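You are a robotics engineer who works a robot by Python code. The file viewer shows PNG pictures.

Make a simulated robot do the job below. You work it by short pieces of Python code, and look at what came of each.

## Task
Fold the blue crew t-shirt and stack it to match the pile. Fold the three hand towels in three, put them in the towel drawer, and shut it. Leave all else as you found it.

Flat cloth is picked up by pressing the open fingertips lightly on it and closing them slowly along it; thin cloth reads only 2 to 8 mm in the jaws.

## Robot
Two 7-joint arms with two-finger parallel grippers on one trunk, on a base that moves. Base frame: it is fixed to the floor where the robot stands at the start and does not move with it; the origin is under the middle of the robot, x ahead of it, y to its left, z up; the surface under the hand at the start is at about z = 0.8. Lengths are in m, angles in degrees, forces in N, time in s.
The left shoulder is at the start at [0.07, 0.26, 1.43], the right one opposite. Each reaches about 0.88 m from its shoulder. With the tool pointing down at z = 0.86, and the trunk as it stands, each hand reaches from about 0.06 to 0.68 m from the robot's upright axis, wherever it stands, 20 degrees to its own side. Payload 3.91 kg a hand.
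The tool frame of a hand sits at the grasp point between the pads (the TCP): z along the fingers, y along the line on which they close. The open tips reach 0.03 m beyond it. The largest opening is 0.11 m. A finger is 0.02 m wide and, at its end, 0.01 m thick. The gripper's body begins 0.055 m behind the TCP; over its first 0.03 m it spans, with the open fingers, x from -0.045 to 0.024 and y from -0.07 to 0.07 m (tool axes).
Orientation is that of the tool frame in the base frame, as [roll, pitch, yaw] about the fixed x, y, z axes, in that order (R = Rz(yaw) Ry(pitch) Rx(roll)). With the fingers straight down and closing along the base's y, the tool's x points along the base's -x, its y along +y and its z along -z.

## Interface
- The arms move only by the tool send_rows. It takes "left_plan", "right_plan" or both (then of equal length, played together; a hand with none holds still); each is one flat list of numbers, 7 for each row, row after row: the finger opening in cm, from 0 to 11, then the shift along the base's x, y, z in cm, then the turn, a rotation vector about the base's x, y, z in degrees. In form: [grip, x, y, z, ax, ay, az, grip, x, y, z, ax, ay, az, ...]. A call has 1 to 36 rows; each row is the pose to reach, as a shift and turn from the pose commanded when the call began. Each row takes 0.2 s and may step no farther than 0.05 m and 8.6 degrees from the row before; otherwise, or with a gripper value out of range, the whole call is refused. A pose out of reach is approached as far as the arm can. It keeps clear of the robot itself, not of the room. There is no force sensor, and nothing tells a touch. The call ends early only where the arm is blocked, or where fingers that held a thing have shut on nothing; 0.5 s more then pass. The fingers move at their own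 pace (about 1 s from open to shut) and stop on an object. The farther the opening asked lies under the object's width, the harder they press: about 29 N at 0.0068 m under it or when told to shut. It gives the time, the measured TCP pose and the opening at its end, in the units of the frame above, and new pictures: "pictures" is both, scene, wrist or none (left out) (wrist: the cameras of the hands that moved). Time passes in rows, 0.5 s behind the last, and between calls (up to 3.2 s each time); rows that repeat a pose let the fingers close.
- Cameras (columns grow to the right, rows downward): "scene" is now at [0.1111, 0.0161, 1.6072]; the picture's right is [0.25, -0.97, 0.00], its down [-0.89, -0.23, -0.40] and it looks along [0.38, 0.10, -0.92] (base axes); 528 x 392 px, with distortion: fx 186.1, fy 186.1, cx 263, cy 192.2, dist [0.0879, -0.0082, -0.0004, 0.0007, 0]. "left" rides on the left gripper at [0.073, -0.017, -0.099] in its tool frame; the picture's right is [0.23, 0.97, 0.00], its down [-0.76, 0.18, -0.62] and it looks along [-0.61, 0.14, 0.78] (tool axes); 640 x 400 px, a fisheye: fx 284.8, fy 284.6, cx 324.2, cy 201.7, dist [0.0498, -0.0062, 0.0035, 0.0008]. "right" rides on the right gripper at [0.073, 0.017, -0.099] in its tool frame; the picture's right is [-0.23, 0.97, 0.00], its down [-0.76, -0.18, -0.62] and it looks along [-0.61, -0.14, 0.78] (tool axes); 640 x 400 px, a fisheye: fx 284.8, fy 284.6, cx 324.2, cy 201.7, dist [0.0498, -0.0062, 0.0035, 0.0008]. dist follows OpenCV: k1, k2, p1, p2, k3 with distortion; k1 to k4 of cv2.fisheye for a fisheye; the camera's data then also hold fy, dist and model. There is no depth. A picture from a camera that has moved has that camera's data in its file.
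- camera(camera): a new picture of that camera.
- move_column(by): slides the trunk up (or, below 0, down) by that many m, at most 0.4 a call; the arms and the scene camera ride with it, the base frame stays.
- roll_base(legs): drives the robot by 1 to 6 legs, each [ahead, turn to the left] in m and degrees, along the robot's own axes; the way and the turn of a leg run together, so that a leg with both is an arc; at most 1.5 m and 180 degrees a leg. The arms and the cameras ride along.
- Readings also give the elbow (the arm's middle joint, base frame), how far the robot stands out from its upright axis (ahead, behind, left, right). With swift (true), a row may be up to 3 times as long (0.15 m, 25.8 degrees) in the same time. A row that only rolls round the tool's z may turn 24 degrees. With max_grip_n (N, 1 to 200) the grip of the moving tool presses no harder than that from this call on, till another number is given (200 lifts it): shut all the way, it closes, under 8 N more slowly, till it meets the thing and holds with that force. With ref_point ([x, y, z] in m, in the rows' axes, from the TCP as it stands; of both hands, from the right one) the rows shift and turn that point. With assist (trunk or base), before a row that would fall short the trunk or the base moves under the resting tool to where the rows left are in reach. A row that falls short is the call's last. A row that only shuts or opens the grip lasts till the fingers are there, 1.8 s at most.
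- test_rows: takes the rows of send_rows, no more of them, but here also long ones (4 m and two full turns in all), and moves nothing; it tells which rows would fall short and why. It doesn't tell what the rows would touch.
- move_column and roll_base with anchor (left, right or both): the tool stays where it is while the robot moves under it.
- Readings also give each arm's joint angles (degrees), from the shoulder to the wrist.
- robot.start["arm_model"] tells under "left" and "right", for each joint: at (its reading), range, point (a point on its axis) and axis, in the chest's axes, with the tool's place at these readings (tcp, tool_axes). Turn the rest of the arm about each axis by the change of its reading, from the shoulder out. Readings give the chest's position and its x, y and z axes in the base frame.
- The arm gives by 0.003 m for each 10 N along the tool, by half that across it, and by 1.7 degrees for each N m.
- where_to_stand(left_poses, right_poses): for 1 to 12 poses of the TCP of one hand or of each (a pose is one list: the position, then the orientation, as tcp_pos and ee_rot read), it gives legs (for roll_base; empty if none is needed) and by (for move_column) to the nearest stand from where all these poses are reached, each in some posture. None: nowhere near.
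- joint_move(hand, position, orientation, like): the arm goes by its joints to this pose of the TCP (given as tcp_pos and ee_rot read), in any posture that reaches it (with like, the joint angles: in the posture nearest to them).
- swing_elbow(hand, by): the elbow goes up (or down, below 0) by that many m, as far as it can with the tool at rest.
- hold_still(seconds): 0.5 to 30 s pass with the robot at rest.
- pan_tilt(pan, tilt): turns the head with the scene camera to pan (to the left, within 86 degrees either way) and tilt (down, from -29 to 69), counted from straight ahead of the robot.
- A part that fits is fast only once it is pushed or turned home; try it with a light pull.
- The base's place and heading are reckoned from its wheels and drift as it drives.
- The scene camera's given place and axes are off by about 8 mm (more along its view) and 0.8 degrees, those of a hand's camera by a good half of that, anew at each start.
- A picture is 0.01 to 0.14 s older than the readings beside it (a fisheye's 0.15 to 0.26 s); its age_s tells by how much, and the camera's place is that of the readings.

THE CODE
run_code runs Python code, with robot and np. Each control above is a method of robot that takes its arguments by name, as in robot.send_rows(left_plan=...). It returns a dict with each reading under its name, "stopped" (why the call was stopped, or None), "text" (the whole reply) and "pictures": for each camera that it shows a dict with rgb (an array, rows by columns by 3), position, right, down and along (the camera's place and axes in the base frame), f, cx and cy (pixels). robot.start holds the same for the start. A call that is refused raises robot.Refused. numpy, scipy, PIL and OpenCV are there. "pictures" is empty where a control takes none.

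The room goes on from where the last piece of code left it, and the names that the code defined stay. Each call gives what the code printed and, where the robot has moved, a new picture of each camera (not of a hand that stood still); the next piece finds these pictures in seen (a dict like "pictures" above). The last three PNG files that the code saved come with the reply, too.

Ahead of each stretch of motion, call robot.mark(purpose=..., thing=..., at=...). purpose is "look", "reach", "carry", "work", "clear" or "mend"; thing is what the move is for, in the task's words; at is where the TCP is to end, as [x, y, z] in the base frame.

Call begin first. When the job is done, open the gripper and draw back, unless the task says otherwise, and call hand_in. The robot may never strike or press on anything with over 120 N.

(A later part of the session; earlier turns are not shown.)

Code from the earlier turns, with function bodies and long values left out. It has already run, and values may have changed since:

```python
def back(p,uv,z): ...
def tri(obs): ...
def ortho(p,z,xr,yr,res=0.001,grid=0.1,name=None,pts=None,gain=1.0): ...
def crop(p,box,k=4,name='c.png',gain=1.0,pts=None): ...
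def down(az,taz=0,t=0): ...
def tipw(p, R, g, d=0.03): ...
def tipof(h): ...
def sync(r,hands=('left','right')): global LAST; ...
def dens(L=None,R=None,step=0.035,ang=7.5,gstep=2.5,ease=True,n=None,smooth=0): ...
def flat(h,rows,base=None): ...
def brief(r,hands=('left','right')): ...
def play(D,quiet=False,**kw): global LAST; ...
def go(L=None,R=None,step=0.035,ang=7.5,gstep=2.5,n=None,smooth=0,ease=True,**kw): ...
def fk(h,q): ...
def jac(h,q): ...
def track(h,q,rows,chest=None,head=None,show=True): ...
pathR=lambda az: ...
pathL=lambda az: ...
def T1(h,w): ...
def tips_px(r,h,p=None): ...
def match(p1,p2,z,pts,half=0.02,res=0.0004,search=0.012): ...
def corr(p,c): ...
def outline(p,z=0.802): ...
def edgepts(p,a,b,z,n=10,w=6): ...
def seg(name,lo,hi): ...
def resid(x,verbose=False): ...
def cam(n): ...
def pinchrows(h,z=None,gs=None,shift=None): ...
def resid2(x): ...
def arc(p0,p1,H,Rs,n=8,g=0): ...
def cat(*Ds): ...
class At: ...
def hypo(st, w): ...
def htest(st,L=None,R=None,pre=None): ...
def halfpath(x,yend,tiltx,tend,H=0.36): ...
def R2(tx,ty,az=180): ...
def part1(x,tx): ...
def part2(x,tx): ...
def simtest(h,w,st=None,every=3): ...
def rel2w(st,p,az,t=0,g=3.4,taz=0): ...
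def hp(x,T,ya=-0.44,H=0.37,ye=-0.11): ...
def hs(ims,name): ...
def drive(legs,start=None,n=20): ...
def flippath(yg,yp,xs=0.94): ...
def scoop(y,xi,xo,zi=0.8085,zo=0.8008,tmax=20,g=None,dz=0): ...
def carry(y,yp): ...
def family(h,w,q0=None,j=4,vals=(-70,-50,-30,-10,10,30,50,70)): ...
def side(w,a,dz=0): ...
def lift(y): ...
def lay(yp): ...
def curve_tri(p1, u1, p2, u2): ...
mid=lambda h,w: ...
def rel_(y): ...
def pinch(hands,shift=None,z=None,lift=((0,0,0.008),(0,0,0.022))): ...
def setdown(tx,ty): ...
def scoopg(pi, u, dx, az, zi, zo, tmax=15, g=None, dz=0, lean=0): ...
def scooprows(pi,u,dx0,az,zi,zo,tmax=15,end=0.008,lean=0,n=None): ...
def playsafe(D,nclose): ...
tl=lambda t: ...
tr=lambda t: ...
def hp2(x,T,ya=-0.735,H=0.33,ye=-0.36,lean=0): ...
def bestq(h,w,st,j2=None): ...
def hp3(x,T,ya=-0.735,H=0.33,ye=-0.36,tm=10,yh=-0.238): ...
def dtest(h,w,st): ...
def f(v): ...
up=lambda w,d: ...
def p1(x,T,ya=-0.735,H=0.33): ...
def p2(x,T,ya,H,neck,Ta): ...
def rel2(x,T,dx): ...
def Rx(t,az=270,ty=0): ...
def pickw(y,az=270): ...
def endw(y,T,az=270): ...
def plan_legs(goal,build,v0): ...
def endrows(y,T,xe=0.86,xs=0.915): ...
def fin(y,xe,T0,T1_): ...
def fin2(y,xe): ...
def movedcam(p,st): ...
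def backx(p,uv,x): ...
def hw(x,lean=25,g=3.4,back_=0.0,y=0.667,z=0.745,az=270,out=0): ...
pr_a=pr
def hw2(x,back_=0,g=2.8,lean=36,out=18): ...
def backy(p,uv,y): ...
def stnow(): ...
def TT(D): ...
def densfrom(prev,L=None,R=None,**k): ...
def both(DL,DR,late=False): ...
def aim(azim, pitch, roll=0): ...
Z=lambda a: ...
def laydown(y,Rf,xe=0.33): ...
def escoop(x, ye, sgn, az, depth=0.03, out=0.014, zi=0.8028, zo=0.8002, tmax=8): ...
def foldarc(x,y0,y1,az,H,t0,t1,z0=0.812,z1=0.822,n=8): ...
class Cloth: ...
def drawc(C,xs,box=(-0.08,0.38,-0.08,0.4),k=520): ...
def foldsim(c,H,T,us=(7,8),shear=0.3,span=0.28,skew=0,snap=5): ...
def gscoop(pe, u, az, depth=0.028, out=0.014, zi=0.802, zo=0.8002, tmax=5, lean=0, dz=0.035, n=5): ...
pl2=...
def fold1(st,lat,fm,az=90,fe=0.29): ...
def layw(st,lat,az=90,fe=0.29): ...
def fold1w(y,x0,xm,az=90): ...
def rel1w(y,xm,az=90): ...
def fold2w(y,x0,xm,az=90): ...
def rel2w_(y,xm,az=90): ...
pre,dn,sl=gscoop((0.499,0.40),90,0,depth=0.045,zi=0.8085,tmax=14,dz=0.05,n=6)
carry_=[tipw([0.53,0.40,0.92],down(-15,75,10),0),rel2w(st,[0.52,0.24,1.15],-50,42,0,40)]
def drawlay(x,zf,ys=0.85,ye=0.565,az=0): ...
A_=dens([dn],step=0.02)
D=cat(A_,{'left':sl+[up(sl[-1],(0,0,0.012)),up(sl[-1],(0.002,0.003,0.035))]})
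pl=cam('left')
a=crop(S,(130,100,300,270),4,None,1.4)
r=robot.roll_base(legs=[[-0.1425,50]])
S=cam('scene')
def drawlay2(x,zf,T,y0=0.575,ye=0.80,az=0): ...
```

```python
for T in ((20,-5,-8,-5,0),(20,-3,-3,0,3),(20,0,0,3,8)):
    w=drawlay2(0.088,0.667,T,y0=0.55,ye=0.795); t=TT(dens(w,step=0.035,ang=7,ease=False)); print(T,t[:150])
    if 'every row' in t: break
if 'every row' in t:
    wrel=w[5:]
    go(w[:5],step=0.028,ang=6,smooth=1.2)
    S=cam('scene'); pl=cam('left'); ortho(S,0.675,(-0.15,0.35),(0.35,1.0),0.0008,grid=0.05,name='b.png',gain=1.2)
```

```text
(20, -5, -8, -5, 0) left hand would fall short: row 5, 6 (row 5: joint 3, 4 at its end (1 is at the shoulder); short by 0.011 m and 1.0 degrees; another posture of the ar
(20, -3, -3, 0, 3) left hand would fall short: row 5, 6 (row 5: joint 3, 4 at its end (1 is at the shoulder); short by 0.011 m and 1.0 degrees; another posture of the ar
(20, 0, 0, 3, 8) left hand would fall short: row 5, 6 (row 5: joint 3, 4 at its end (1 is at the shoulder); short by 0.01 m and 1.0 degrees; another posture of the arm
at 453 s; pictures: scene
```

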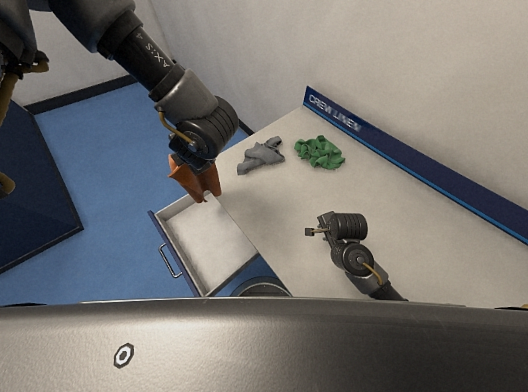

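```python
def drawlay2(x,zf,T,y0=0.55,ye=0.795,az=0):
    return [tipw([x+0.02,0.68,zf+0.42],R2(0,T[0],az),0),tipw([x,y0+0.035,zf+0.335],R2(0,(T[0]+2*T[1])/3,az),0),tipw([x,y0,zf+0.275],R2(0,T[1],az),0),tipw([x,y0+0.06,zf+0.215],R2(0,T[2],az),0),tipw([x,y0+0.155,zf+0.11],R2(0,T[3],az),0),tipw([x,ye,zf+0.025],R2(0,T[4],az),0),tipw([x,ye+0.03,zf+0.028],R2(0,T[4]+2,az),2.6),tipw([x,ye,0.86],R2(0,T[4],az),3)]
for T in ((24,-5,-8,-5,0),(22,-8,-8,0,3),(20,0,0,3,8)):
    w=drawlay2(0.088,0.667,T); t=TT(dens(w,step=0.035,ang=7,ease=False)); print(T,t[:150])
    if 'every row' in t: break
if 'every row' in t:
    wrel=w[6:]
    go(w[:6],step=0.028,ang=6,smooth=1.0)
    S=cam('scene'); pl=cam('left'); ortho(S,0.675,(-0.15,0.35),(0.35,1.0),0.0008,grid=0.05,name='b.png',gain=1.2)
```

```text
(24, -5, -8, -5, 0) every row is in reach
left tcp [0.0885, 0.7945, 0.7215] err_mm [ 0.5 -0.5 -0.5] rot [179.8, 0.0, 0.1] aerr 0.2 open 0.0082 j [48.5, 13.4, -127.3, 22.8, -31.6, 16.6, -108.6] elb [0.008, 0.654, 1.167]
t 458.5 stopped None base [0.0558, 0.19, 51.6] chest z 1.4286
at 459 s; pictures: scene, left, b.png
```

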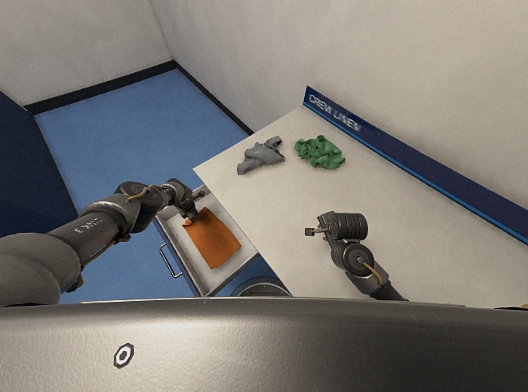

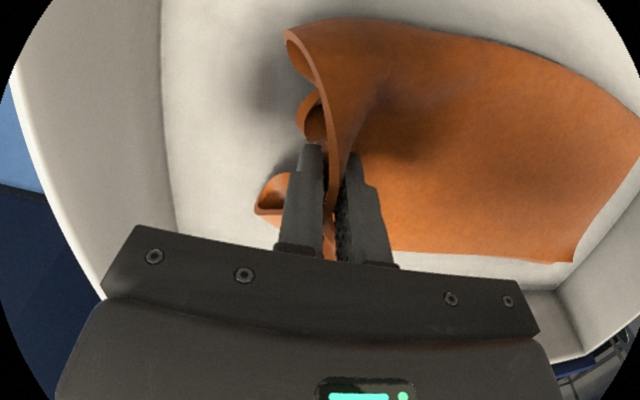

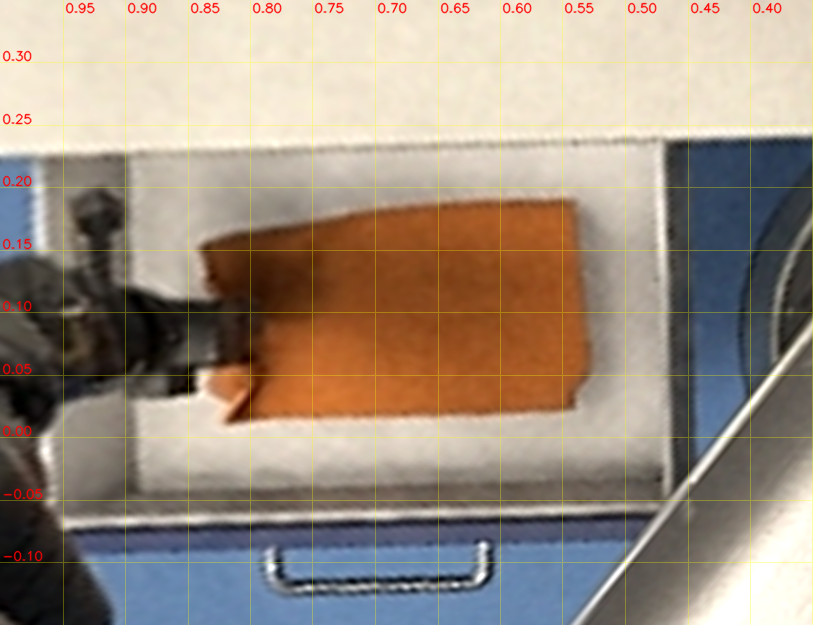

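```python
ST=(0.17,0.335,40,0)
view=hypo(ST,[tipw([0.42,0.80,0.95],down(25,30,18),8)])
D=dens(wrel[:1],step=0.015,gstep=1.0); D=cat(D,densfrom(D,L=[wrel[1]]+view,step=0.035,smooth=1))
t=TT(D); print(t,view[0][0])
legs=plan_legs(ST,lambda v:[[v[0],v[1]],[0.05,v[2]]],[0.14,8,-20])
if 'every row' in t:
    robot.mark(purpose='clear',thing='folded orange hand towel in the drawer',at=[float(v) for v in view[0][0]])
    play(D); S=cam('scene'); pl=cam('left'); ortho(S,0.675,(-0.15,0.35),(0.35,1.0),0.0008,grid=0.05,name='b.png',gain=1.2)
```

```text
every row is in reach [0.2003 0.6896 0.9771]
[[0.1349, 3.48], [0.05, -15.08]] [ 0. -0. -0.]
end [ 0.17   0.335 40.   ] mast max x 0.202 nearest leg 0.625
left tcp [0.2013, 0.6895, 0.9772] err_mm [ 1.  -0.1  0.1] rot [-178.2, -17.8, 36.3] aerr 0.2 open 0.0797 j [68.8, 32.4, -100.8, 106.1, -62.6, -38.7, -38.8] elb [-0.054, 0.7579, 1.302]
t 462.2 stopped None base [0.0558, 0.19, 51.6] chest z 1.4291
at 462 s; pictures: scene, left, b.png
```

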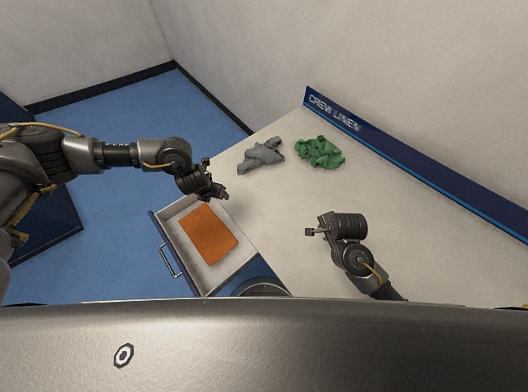

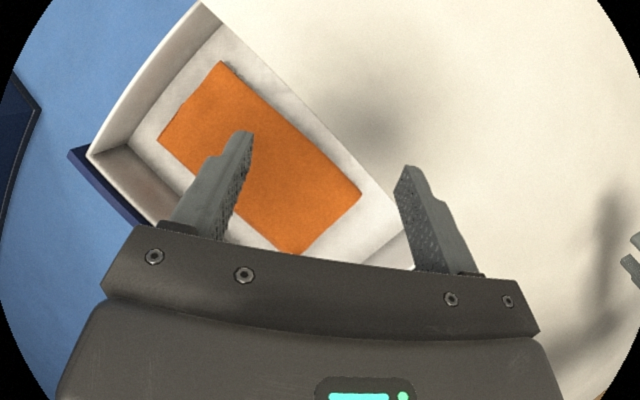

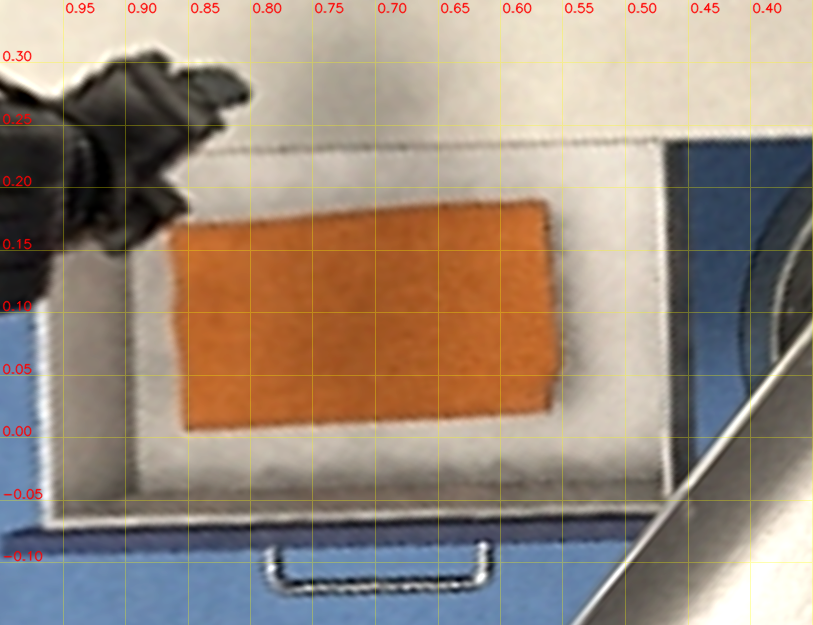

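```python
robot.mark(purpose='reach',thing='corner of the grey hand towel',at=[0.42,0.80,0.975])
r=robot.roll_base(legs=legs); sync(r); brief(r)
S=cam('scene'); pl=cam('left'); pr=cam('right'); S_g=S; pl_g=pl
ortho(S,0.815,(0.3,1.0),(0.45,1.05),0.0007,grid=0.05,name='a.png',gain=1.3);
```

```text
left tcp [0.4199, 0.7909, 0.9771] err_mm [0. 0. 0.] rot [-178.2, -18.0, 23.7] aerr 0.0 open 0.0797 j [68.7, 32.6, -100.8, 106.2, -62.2, -38.9, -39.3] elb [0.183, 0.913, 1.302]
right tcp [0.5807, 0.387, 0.9283] err_mm [0. 0. 0.] rot [167.0, 4.8, 149.1] aerr 0.0 open 0.0357 j [-7.0, 18.5, -34.4, 120.4, 38.9, -93.9, 69.5] elb [0.439, 0.085, 1.064]
t 464.9 stopped None base [0.1706, 0.3326, 39.6] chest z 1.4291
at 465 s; pictures: scene, right, left, a.png
```

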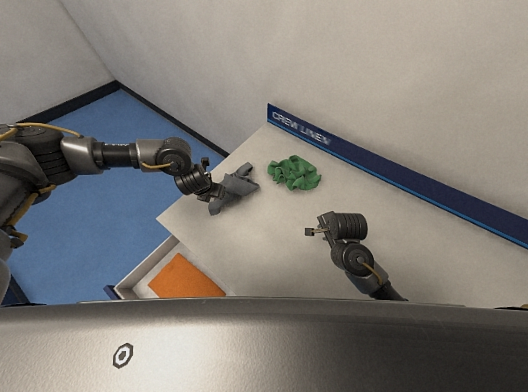

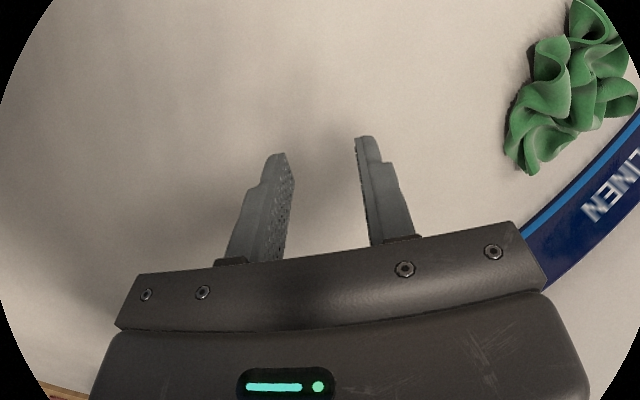

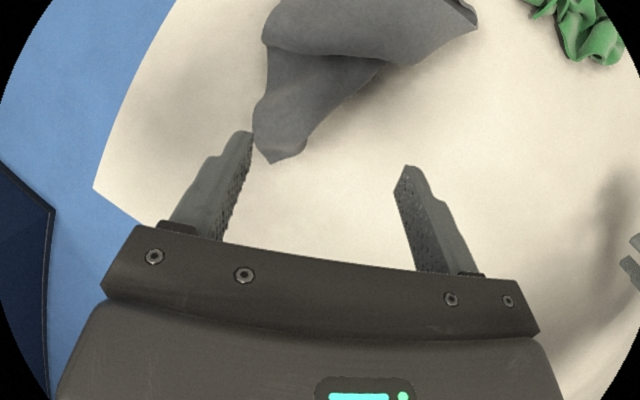

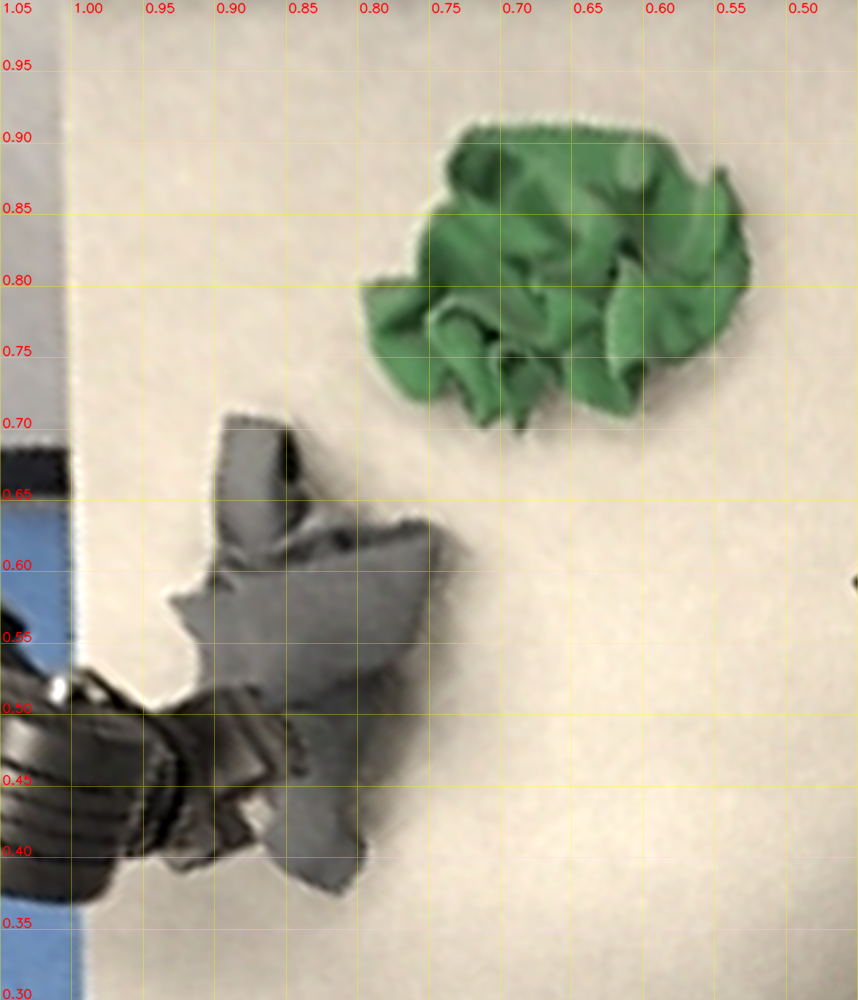

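```python
hs([crop(S,(200,152,268,222),10,None,1.6),crop(pl,(235,0,490,180),3,None,1.4)],'a.png')
hs([crop(pl2,(20,0,350,215),3,None,1.6)],'b.png'); crop(pr_a,(410,115,580,235),6,'c.png',1.5);
```

```text
at 465 s; pictures: a.png, b.png, c.png
```

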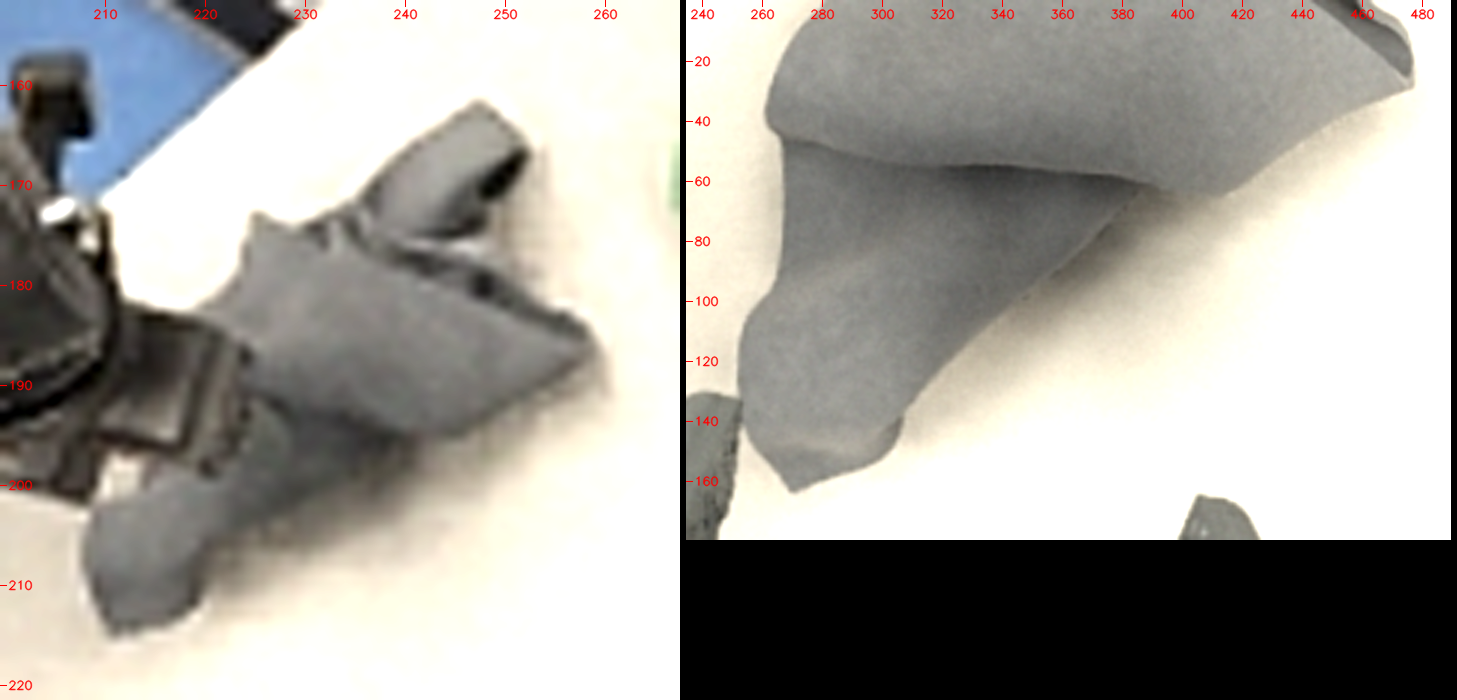

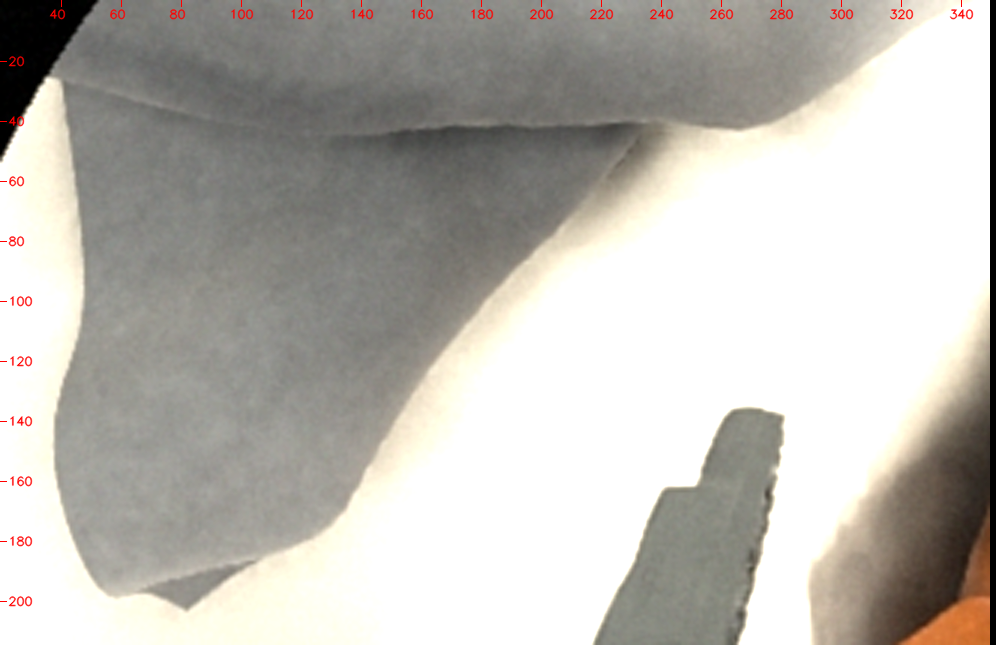

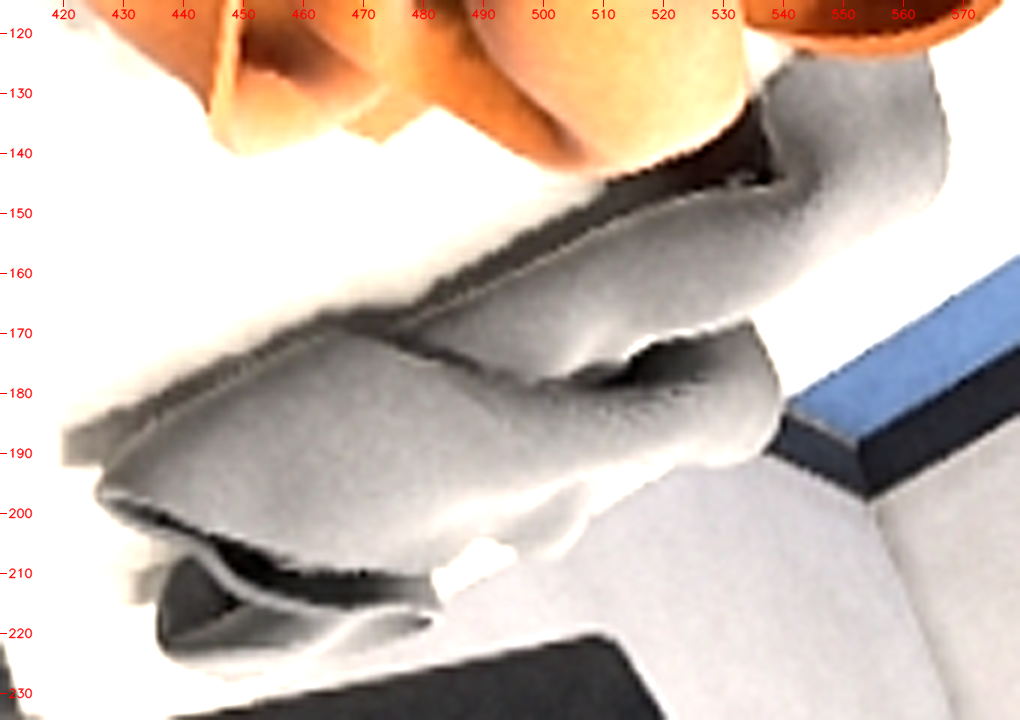

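```python
import inspect
S=cam('scene'); PL=cam('left'); PR=cam('right')
from PIL import Image
Image.fromarray(S['rgb']).resize((1056,784),Image.LANCZOS).save('s.png')
Image.fromarray(PL['rgb']).resize((1280,800),Image.LANCZOS).save('l.png')
Image.fromarray(PR['rgb']).resize((1280,800),Image.LANCZOS).save('r.png')
print(stnow(),tipof('left'),tipof('right'))
```

```text
(0.1706, 0.3326, 39.6, -0.0008999999999999009) [0.428  0.7955 0.9486] [0.5863 0.3915 0.8992]
at 465 s; pictures: s.png, l.png, r.png
```

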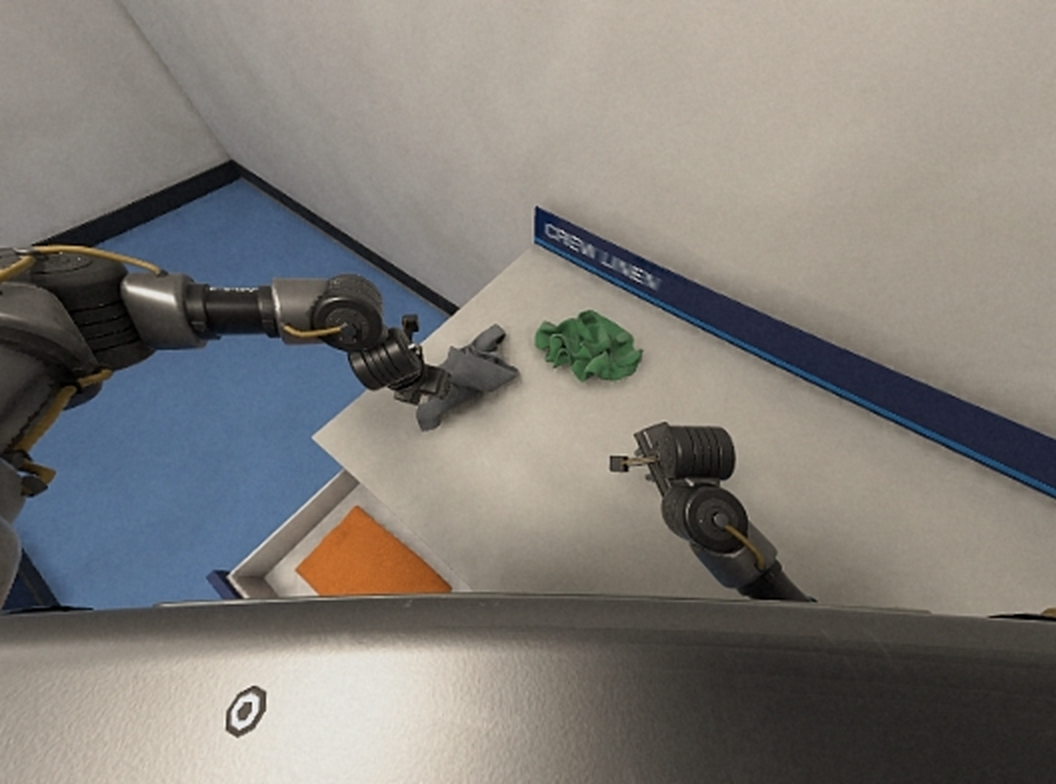

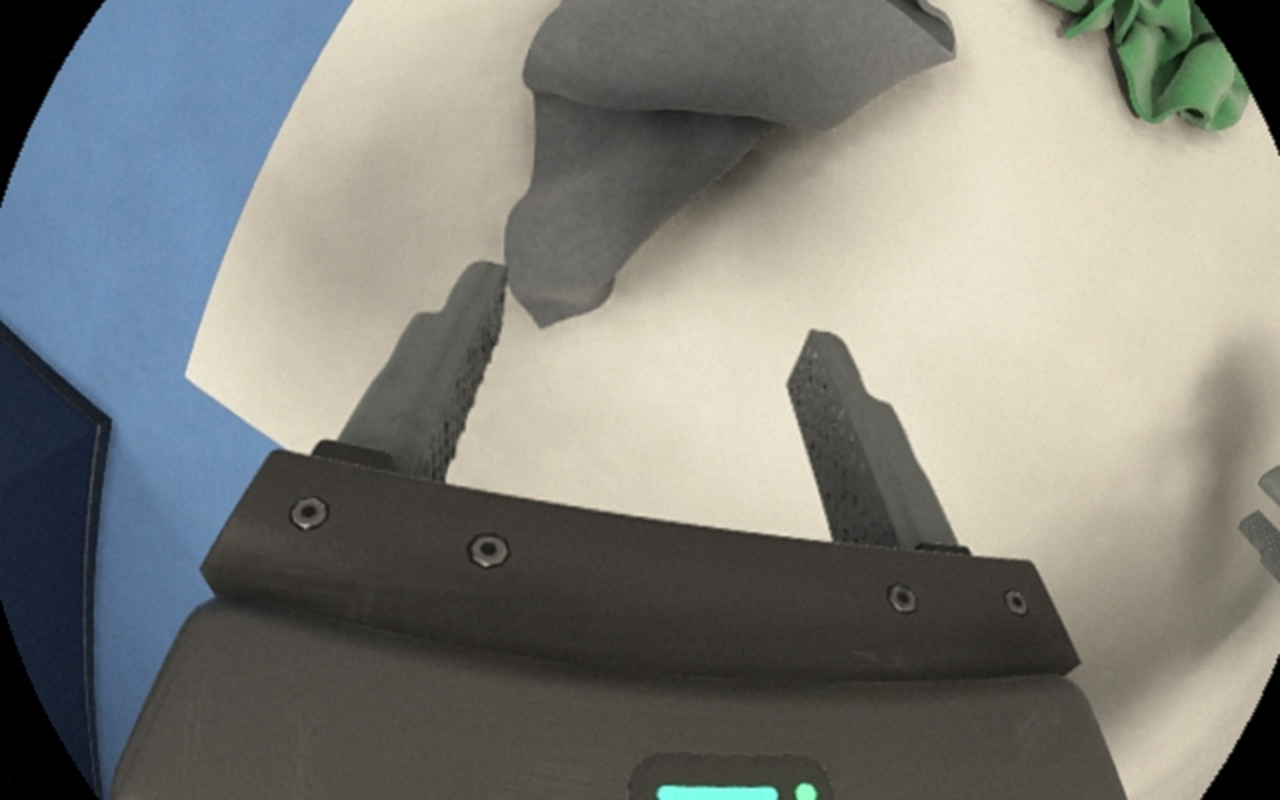

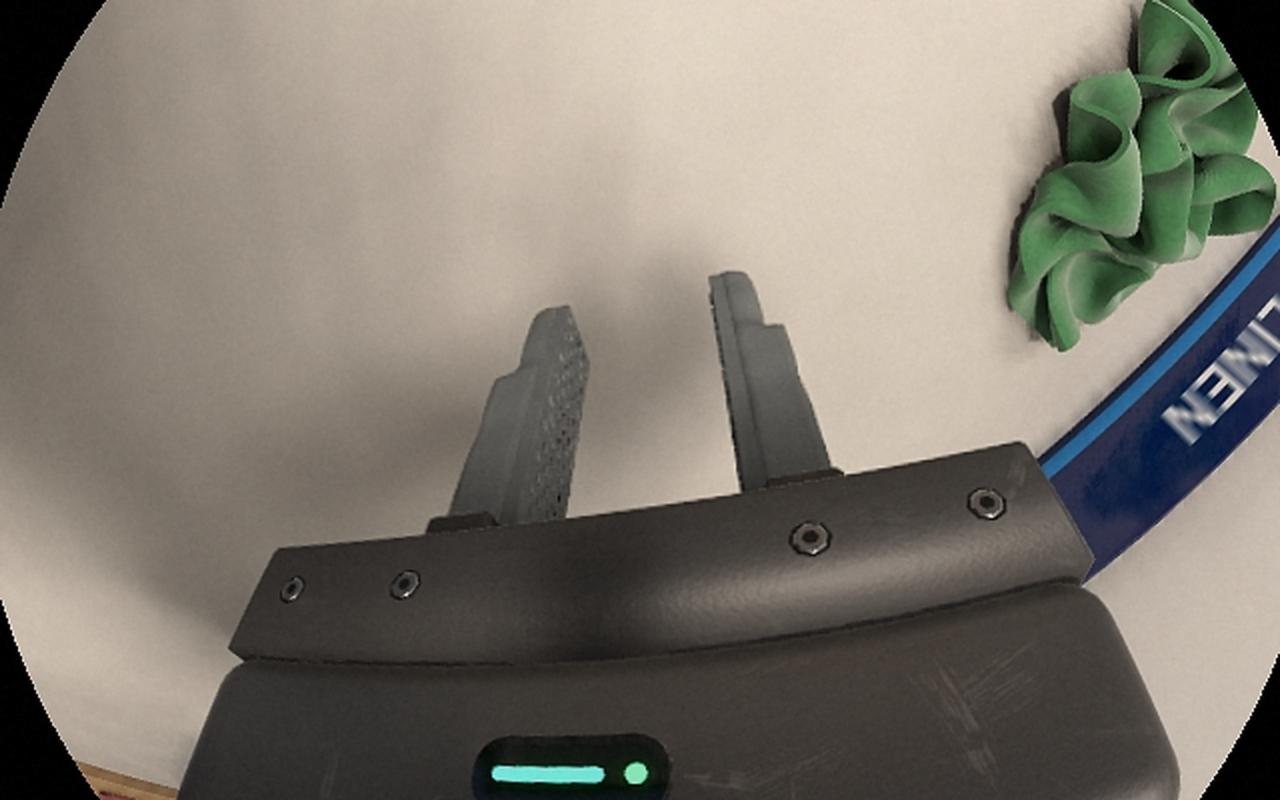

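```python
crop(S_g,(195,150,275,225),k=12,name='a.png',gain=1.6)
crop(PL,(230,0,490,180),k=5,name='b.png',gain=1.5)
crop(pl_g,(230,0,490,180),k=5,name='c.png',gain=1.5)
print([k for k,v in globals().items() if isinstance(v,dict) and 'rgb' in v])
```

```text
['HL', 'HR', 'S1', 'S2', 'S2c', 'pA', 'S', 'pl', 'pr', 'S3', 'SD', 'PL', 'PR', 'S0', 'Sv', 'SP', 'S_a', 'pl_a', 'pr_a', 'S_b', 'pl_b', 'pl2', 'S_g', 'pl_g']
at 465 s; pictures: a.png, b.png, c.png
```

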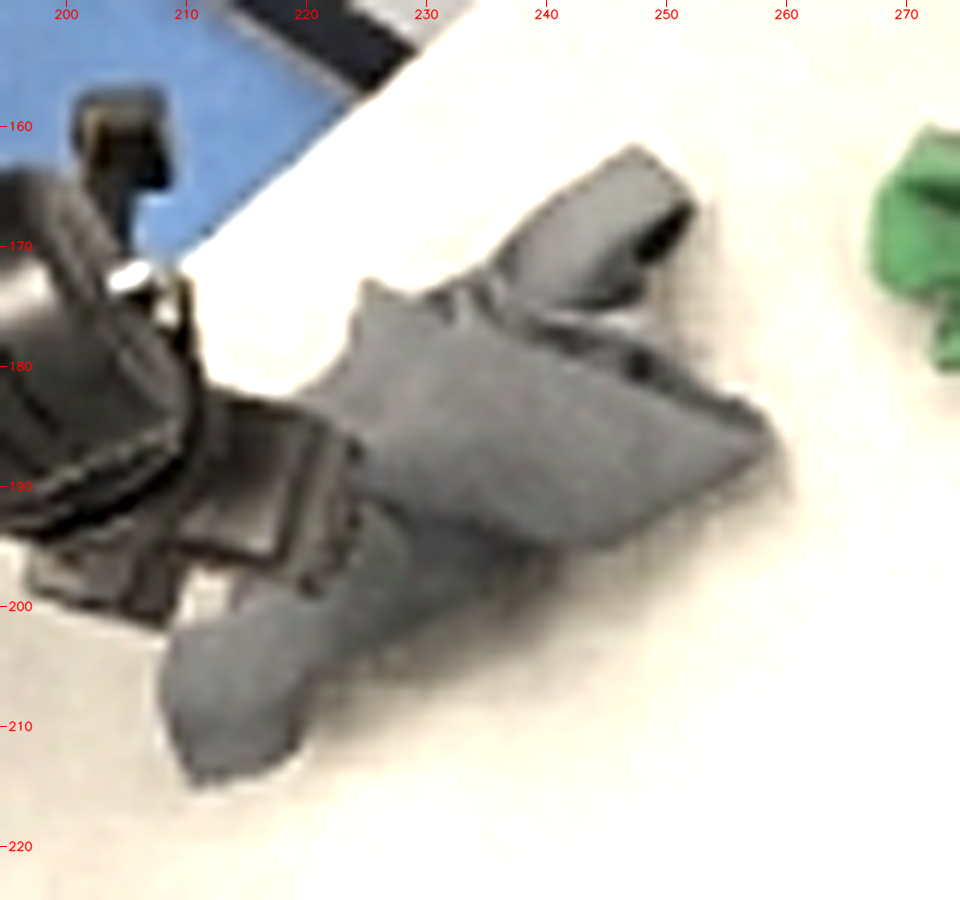

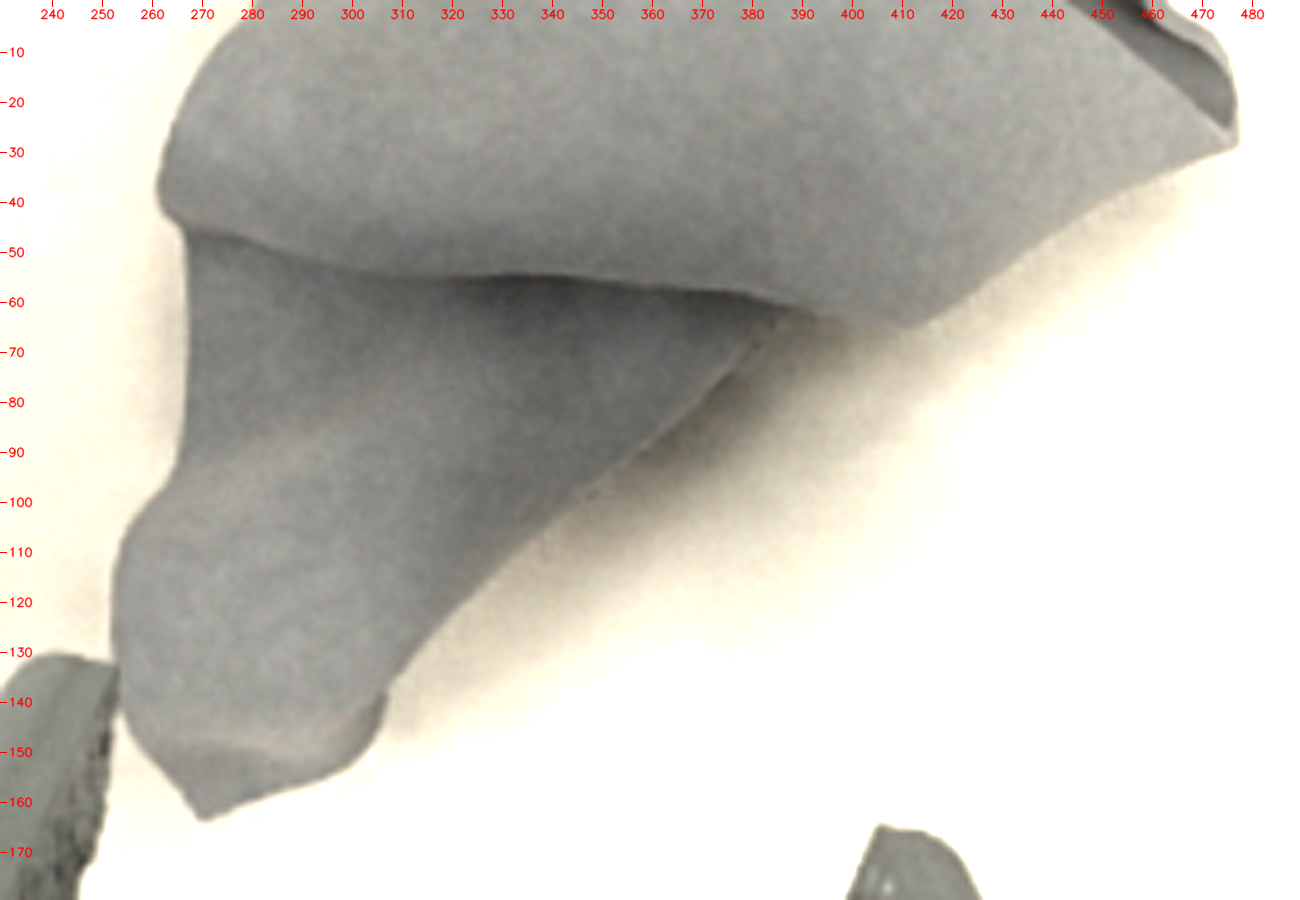

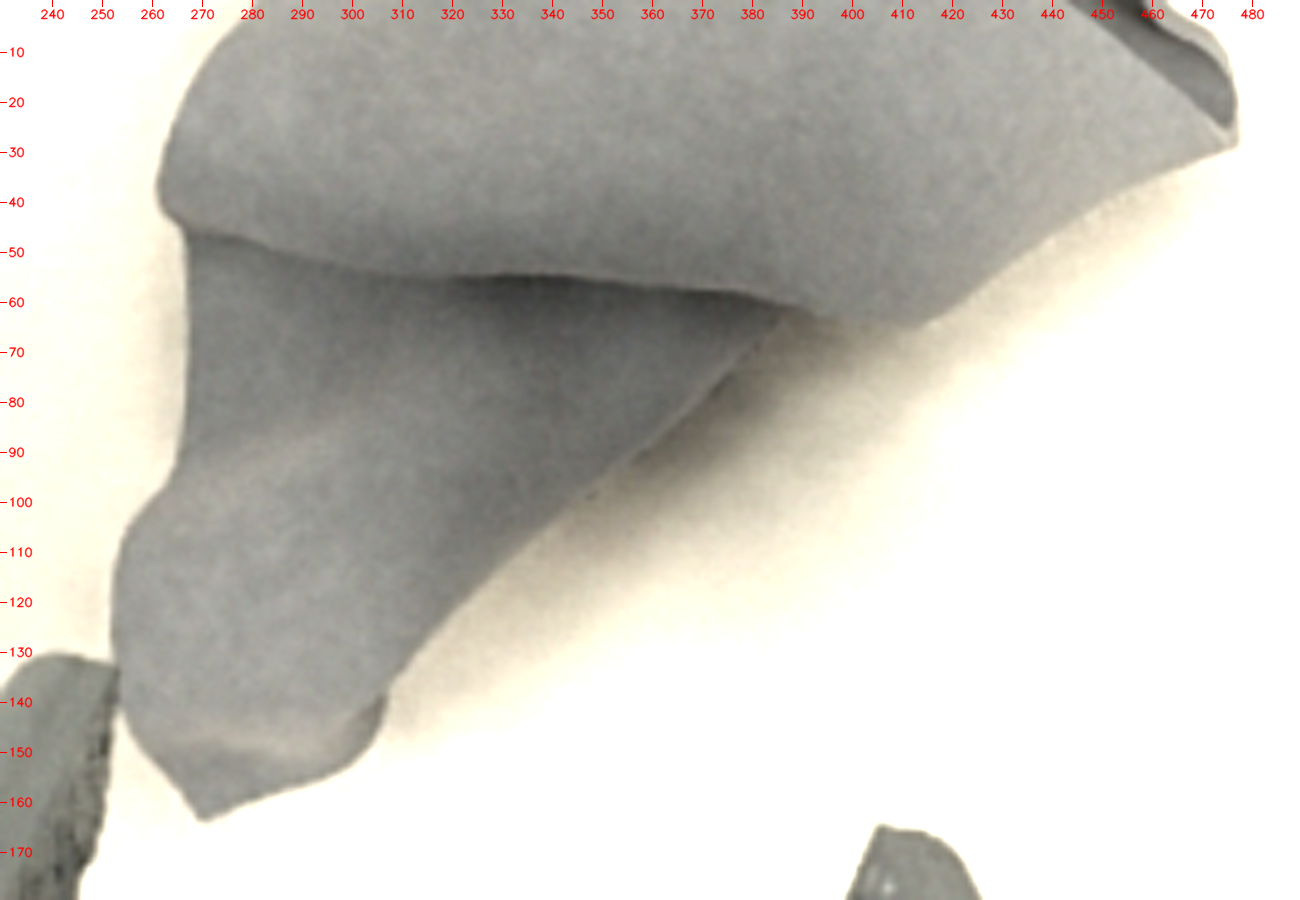

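```python
for z in (0.80,0.82,0.84): print(z, back(S_g,(225,172.7),z).round(3), back(S_g,(222,180),z).round(3), back(S_g,(230,174.8),z).round(3))
pre,dn,rows=gscoop((0.565,0.915),125,35,lean=25)
print(pre[1].apply([0,0,1]),pre[1].apply([1,0,0]))
pre,dn,rows=gscoop((0.565,0.915),125,35,lean=-25)
print(pre[1].apply([0,0,1]),pre[1].apply([1,0,0]))
w=[tipw([0.565,0.905,0.89],down(35,35,25),5.5)]
print(TT(dens(L=w)))
print(TT(dens(L=w+[tipw([0.57,0.915,0.803],down(35,35,25),4)])))
```

```text
0.8 [0.587 0.941 0.8  ] [0.544 0.92  0.8  ] [0.594 0.912 0.8  ]
0.82 [0.579 0.928 0.82 ] [0.538 0.908 0.82 ] [0.586 0.899 0.82 ]
0.84 [0.571 0.915 0.84 ] [0.531 0.895 0.84 ] [0.578 0.887 0.84 ]
[ 0.3684  0.2106 -0.9055] [0.732  0.5347 0.4222]
[-0.3239 -0.2742 -0.9055] [ 0.7528  0.505  -0.4222]
every row is in reach
every row is in reach
at 465 s; pictures: scene
```

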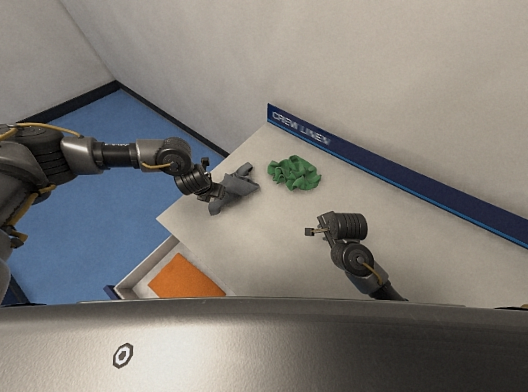

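```python
robot.mark(purpose='reach',thing='corner of the grey hand towel',at=[0.56,0.90,0.92])
w=[tipw([0.565,0.905,0.895],down(35,35,25),5.0)]
r=go(L=w)
pl_h=cam('left'); S_h=cam('scene')
Image.fromarray(pl_h['rgb']).resize((1280,800),Image.LANCZOS).save('l.png')
```

```text
left tcp [0.5539, 0.8981, 0.9221] err_mm [-0.7  0.4 -0.1] rot [-180.0, -24.8, 34.7] aerr 0.4 open 0.0498 j [65.3, 19.5, -98.7, 61.2, -41.6, -25.8, -61.4] elb [0.251, 0.864, 1.2711]
t 466.8 stopped None base [0.1706, 0.3325, 39.6] chest z 1.4291
at 467 s; pictures: scene, left, l.png
```

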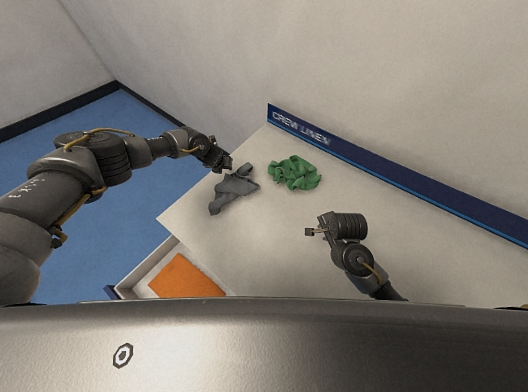

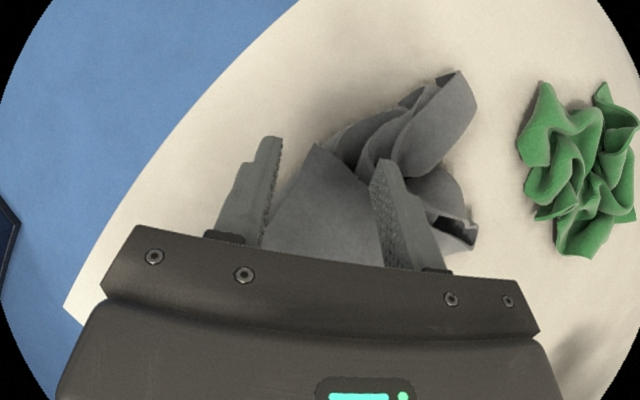

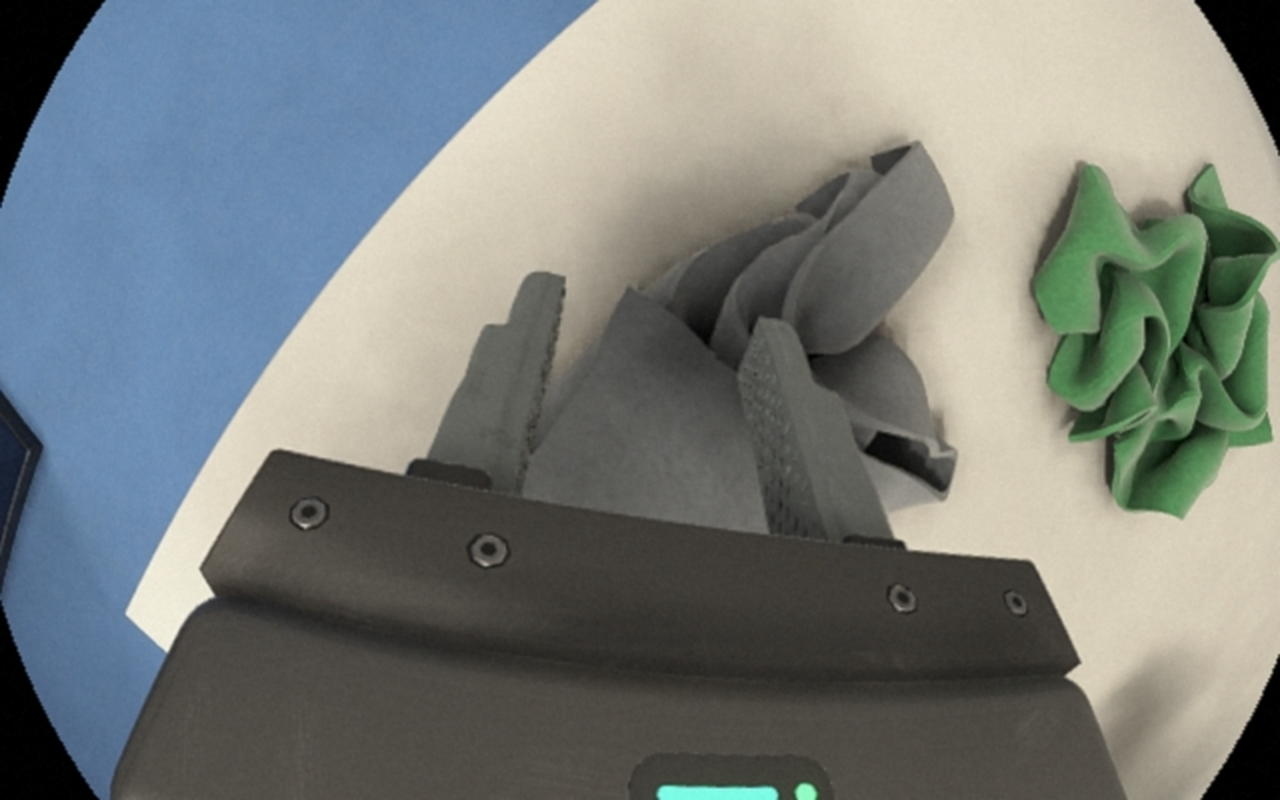

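```python
crop(pl_h,(250,60,490,280),k=5,name='a.png',gain=1.5)
crop(S_h,(200,155,270,220),k=13,name='b.png',gain=1.5)
print(tri([(S_g,(225,172.7)),(pl_h,(314.5,143.5))]))
print(tri([(S_g,(259,186)),(pl_h,(474,250)),(pl_g,(476,28))]))
print(tri([(S_g,(247.5,161.5)),(pl_h,(459,70.5))]))
print(tri([(S_g,(211,215)),(pl_g,(270.5,163.5))]))
crop(pl_h,(500,60,640,280),k=5,name='c.png',gain=1.3)
```

```text
(array([0.5686, 0.9137, 0.8426]), [[-0.2, 0.1], [1.7, -0.6]])
(array([0.6167, 0.7389, 0.8282]), [[-1.1, 1.0], [2.8, -3.4], [3.8, -0.3]])
(array([0.6979, 0.8793, 0.8335]), [[-0.1, 0.2], [0.9, -0.8]])
(array([0.3742, 0.8171, 0.8077]), [[-0.5, 0.1], [1.9, -0.7]])
at 467 s; pictures: a.png, b.png, c.png
```

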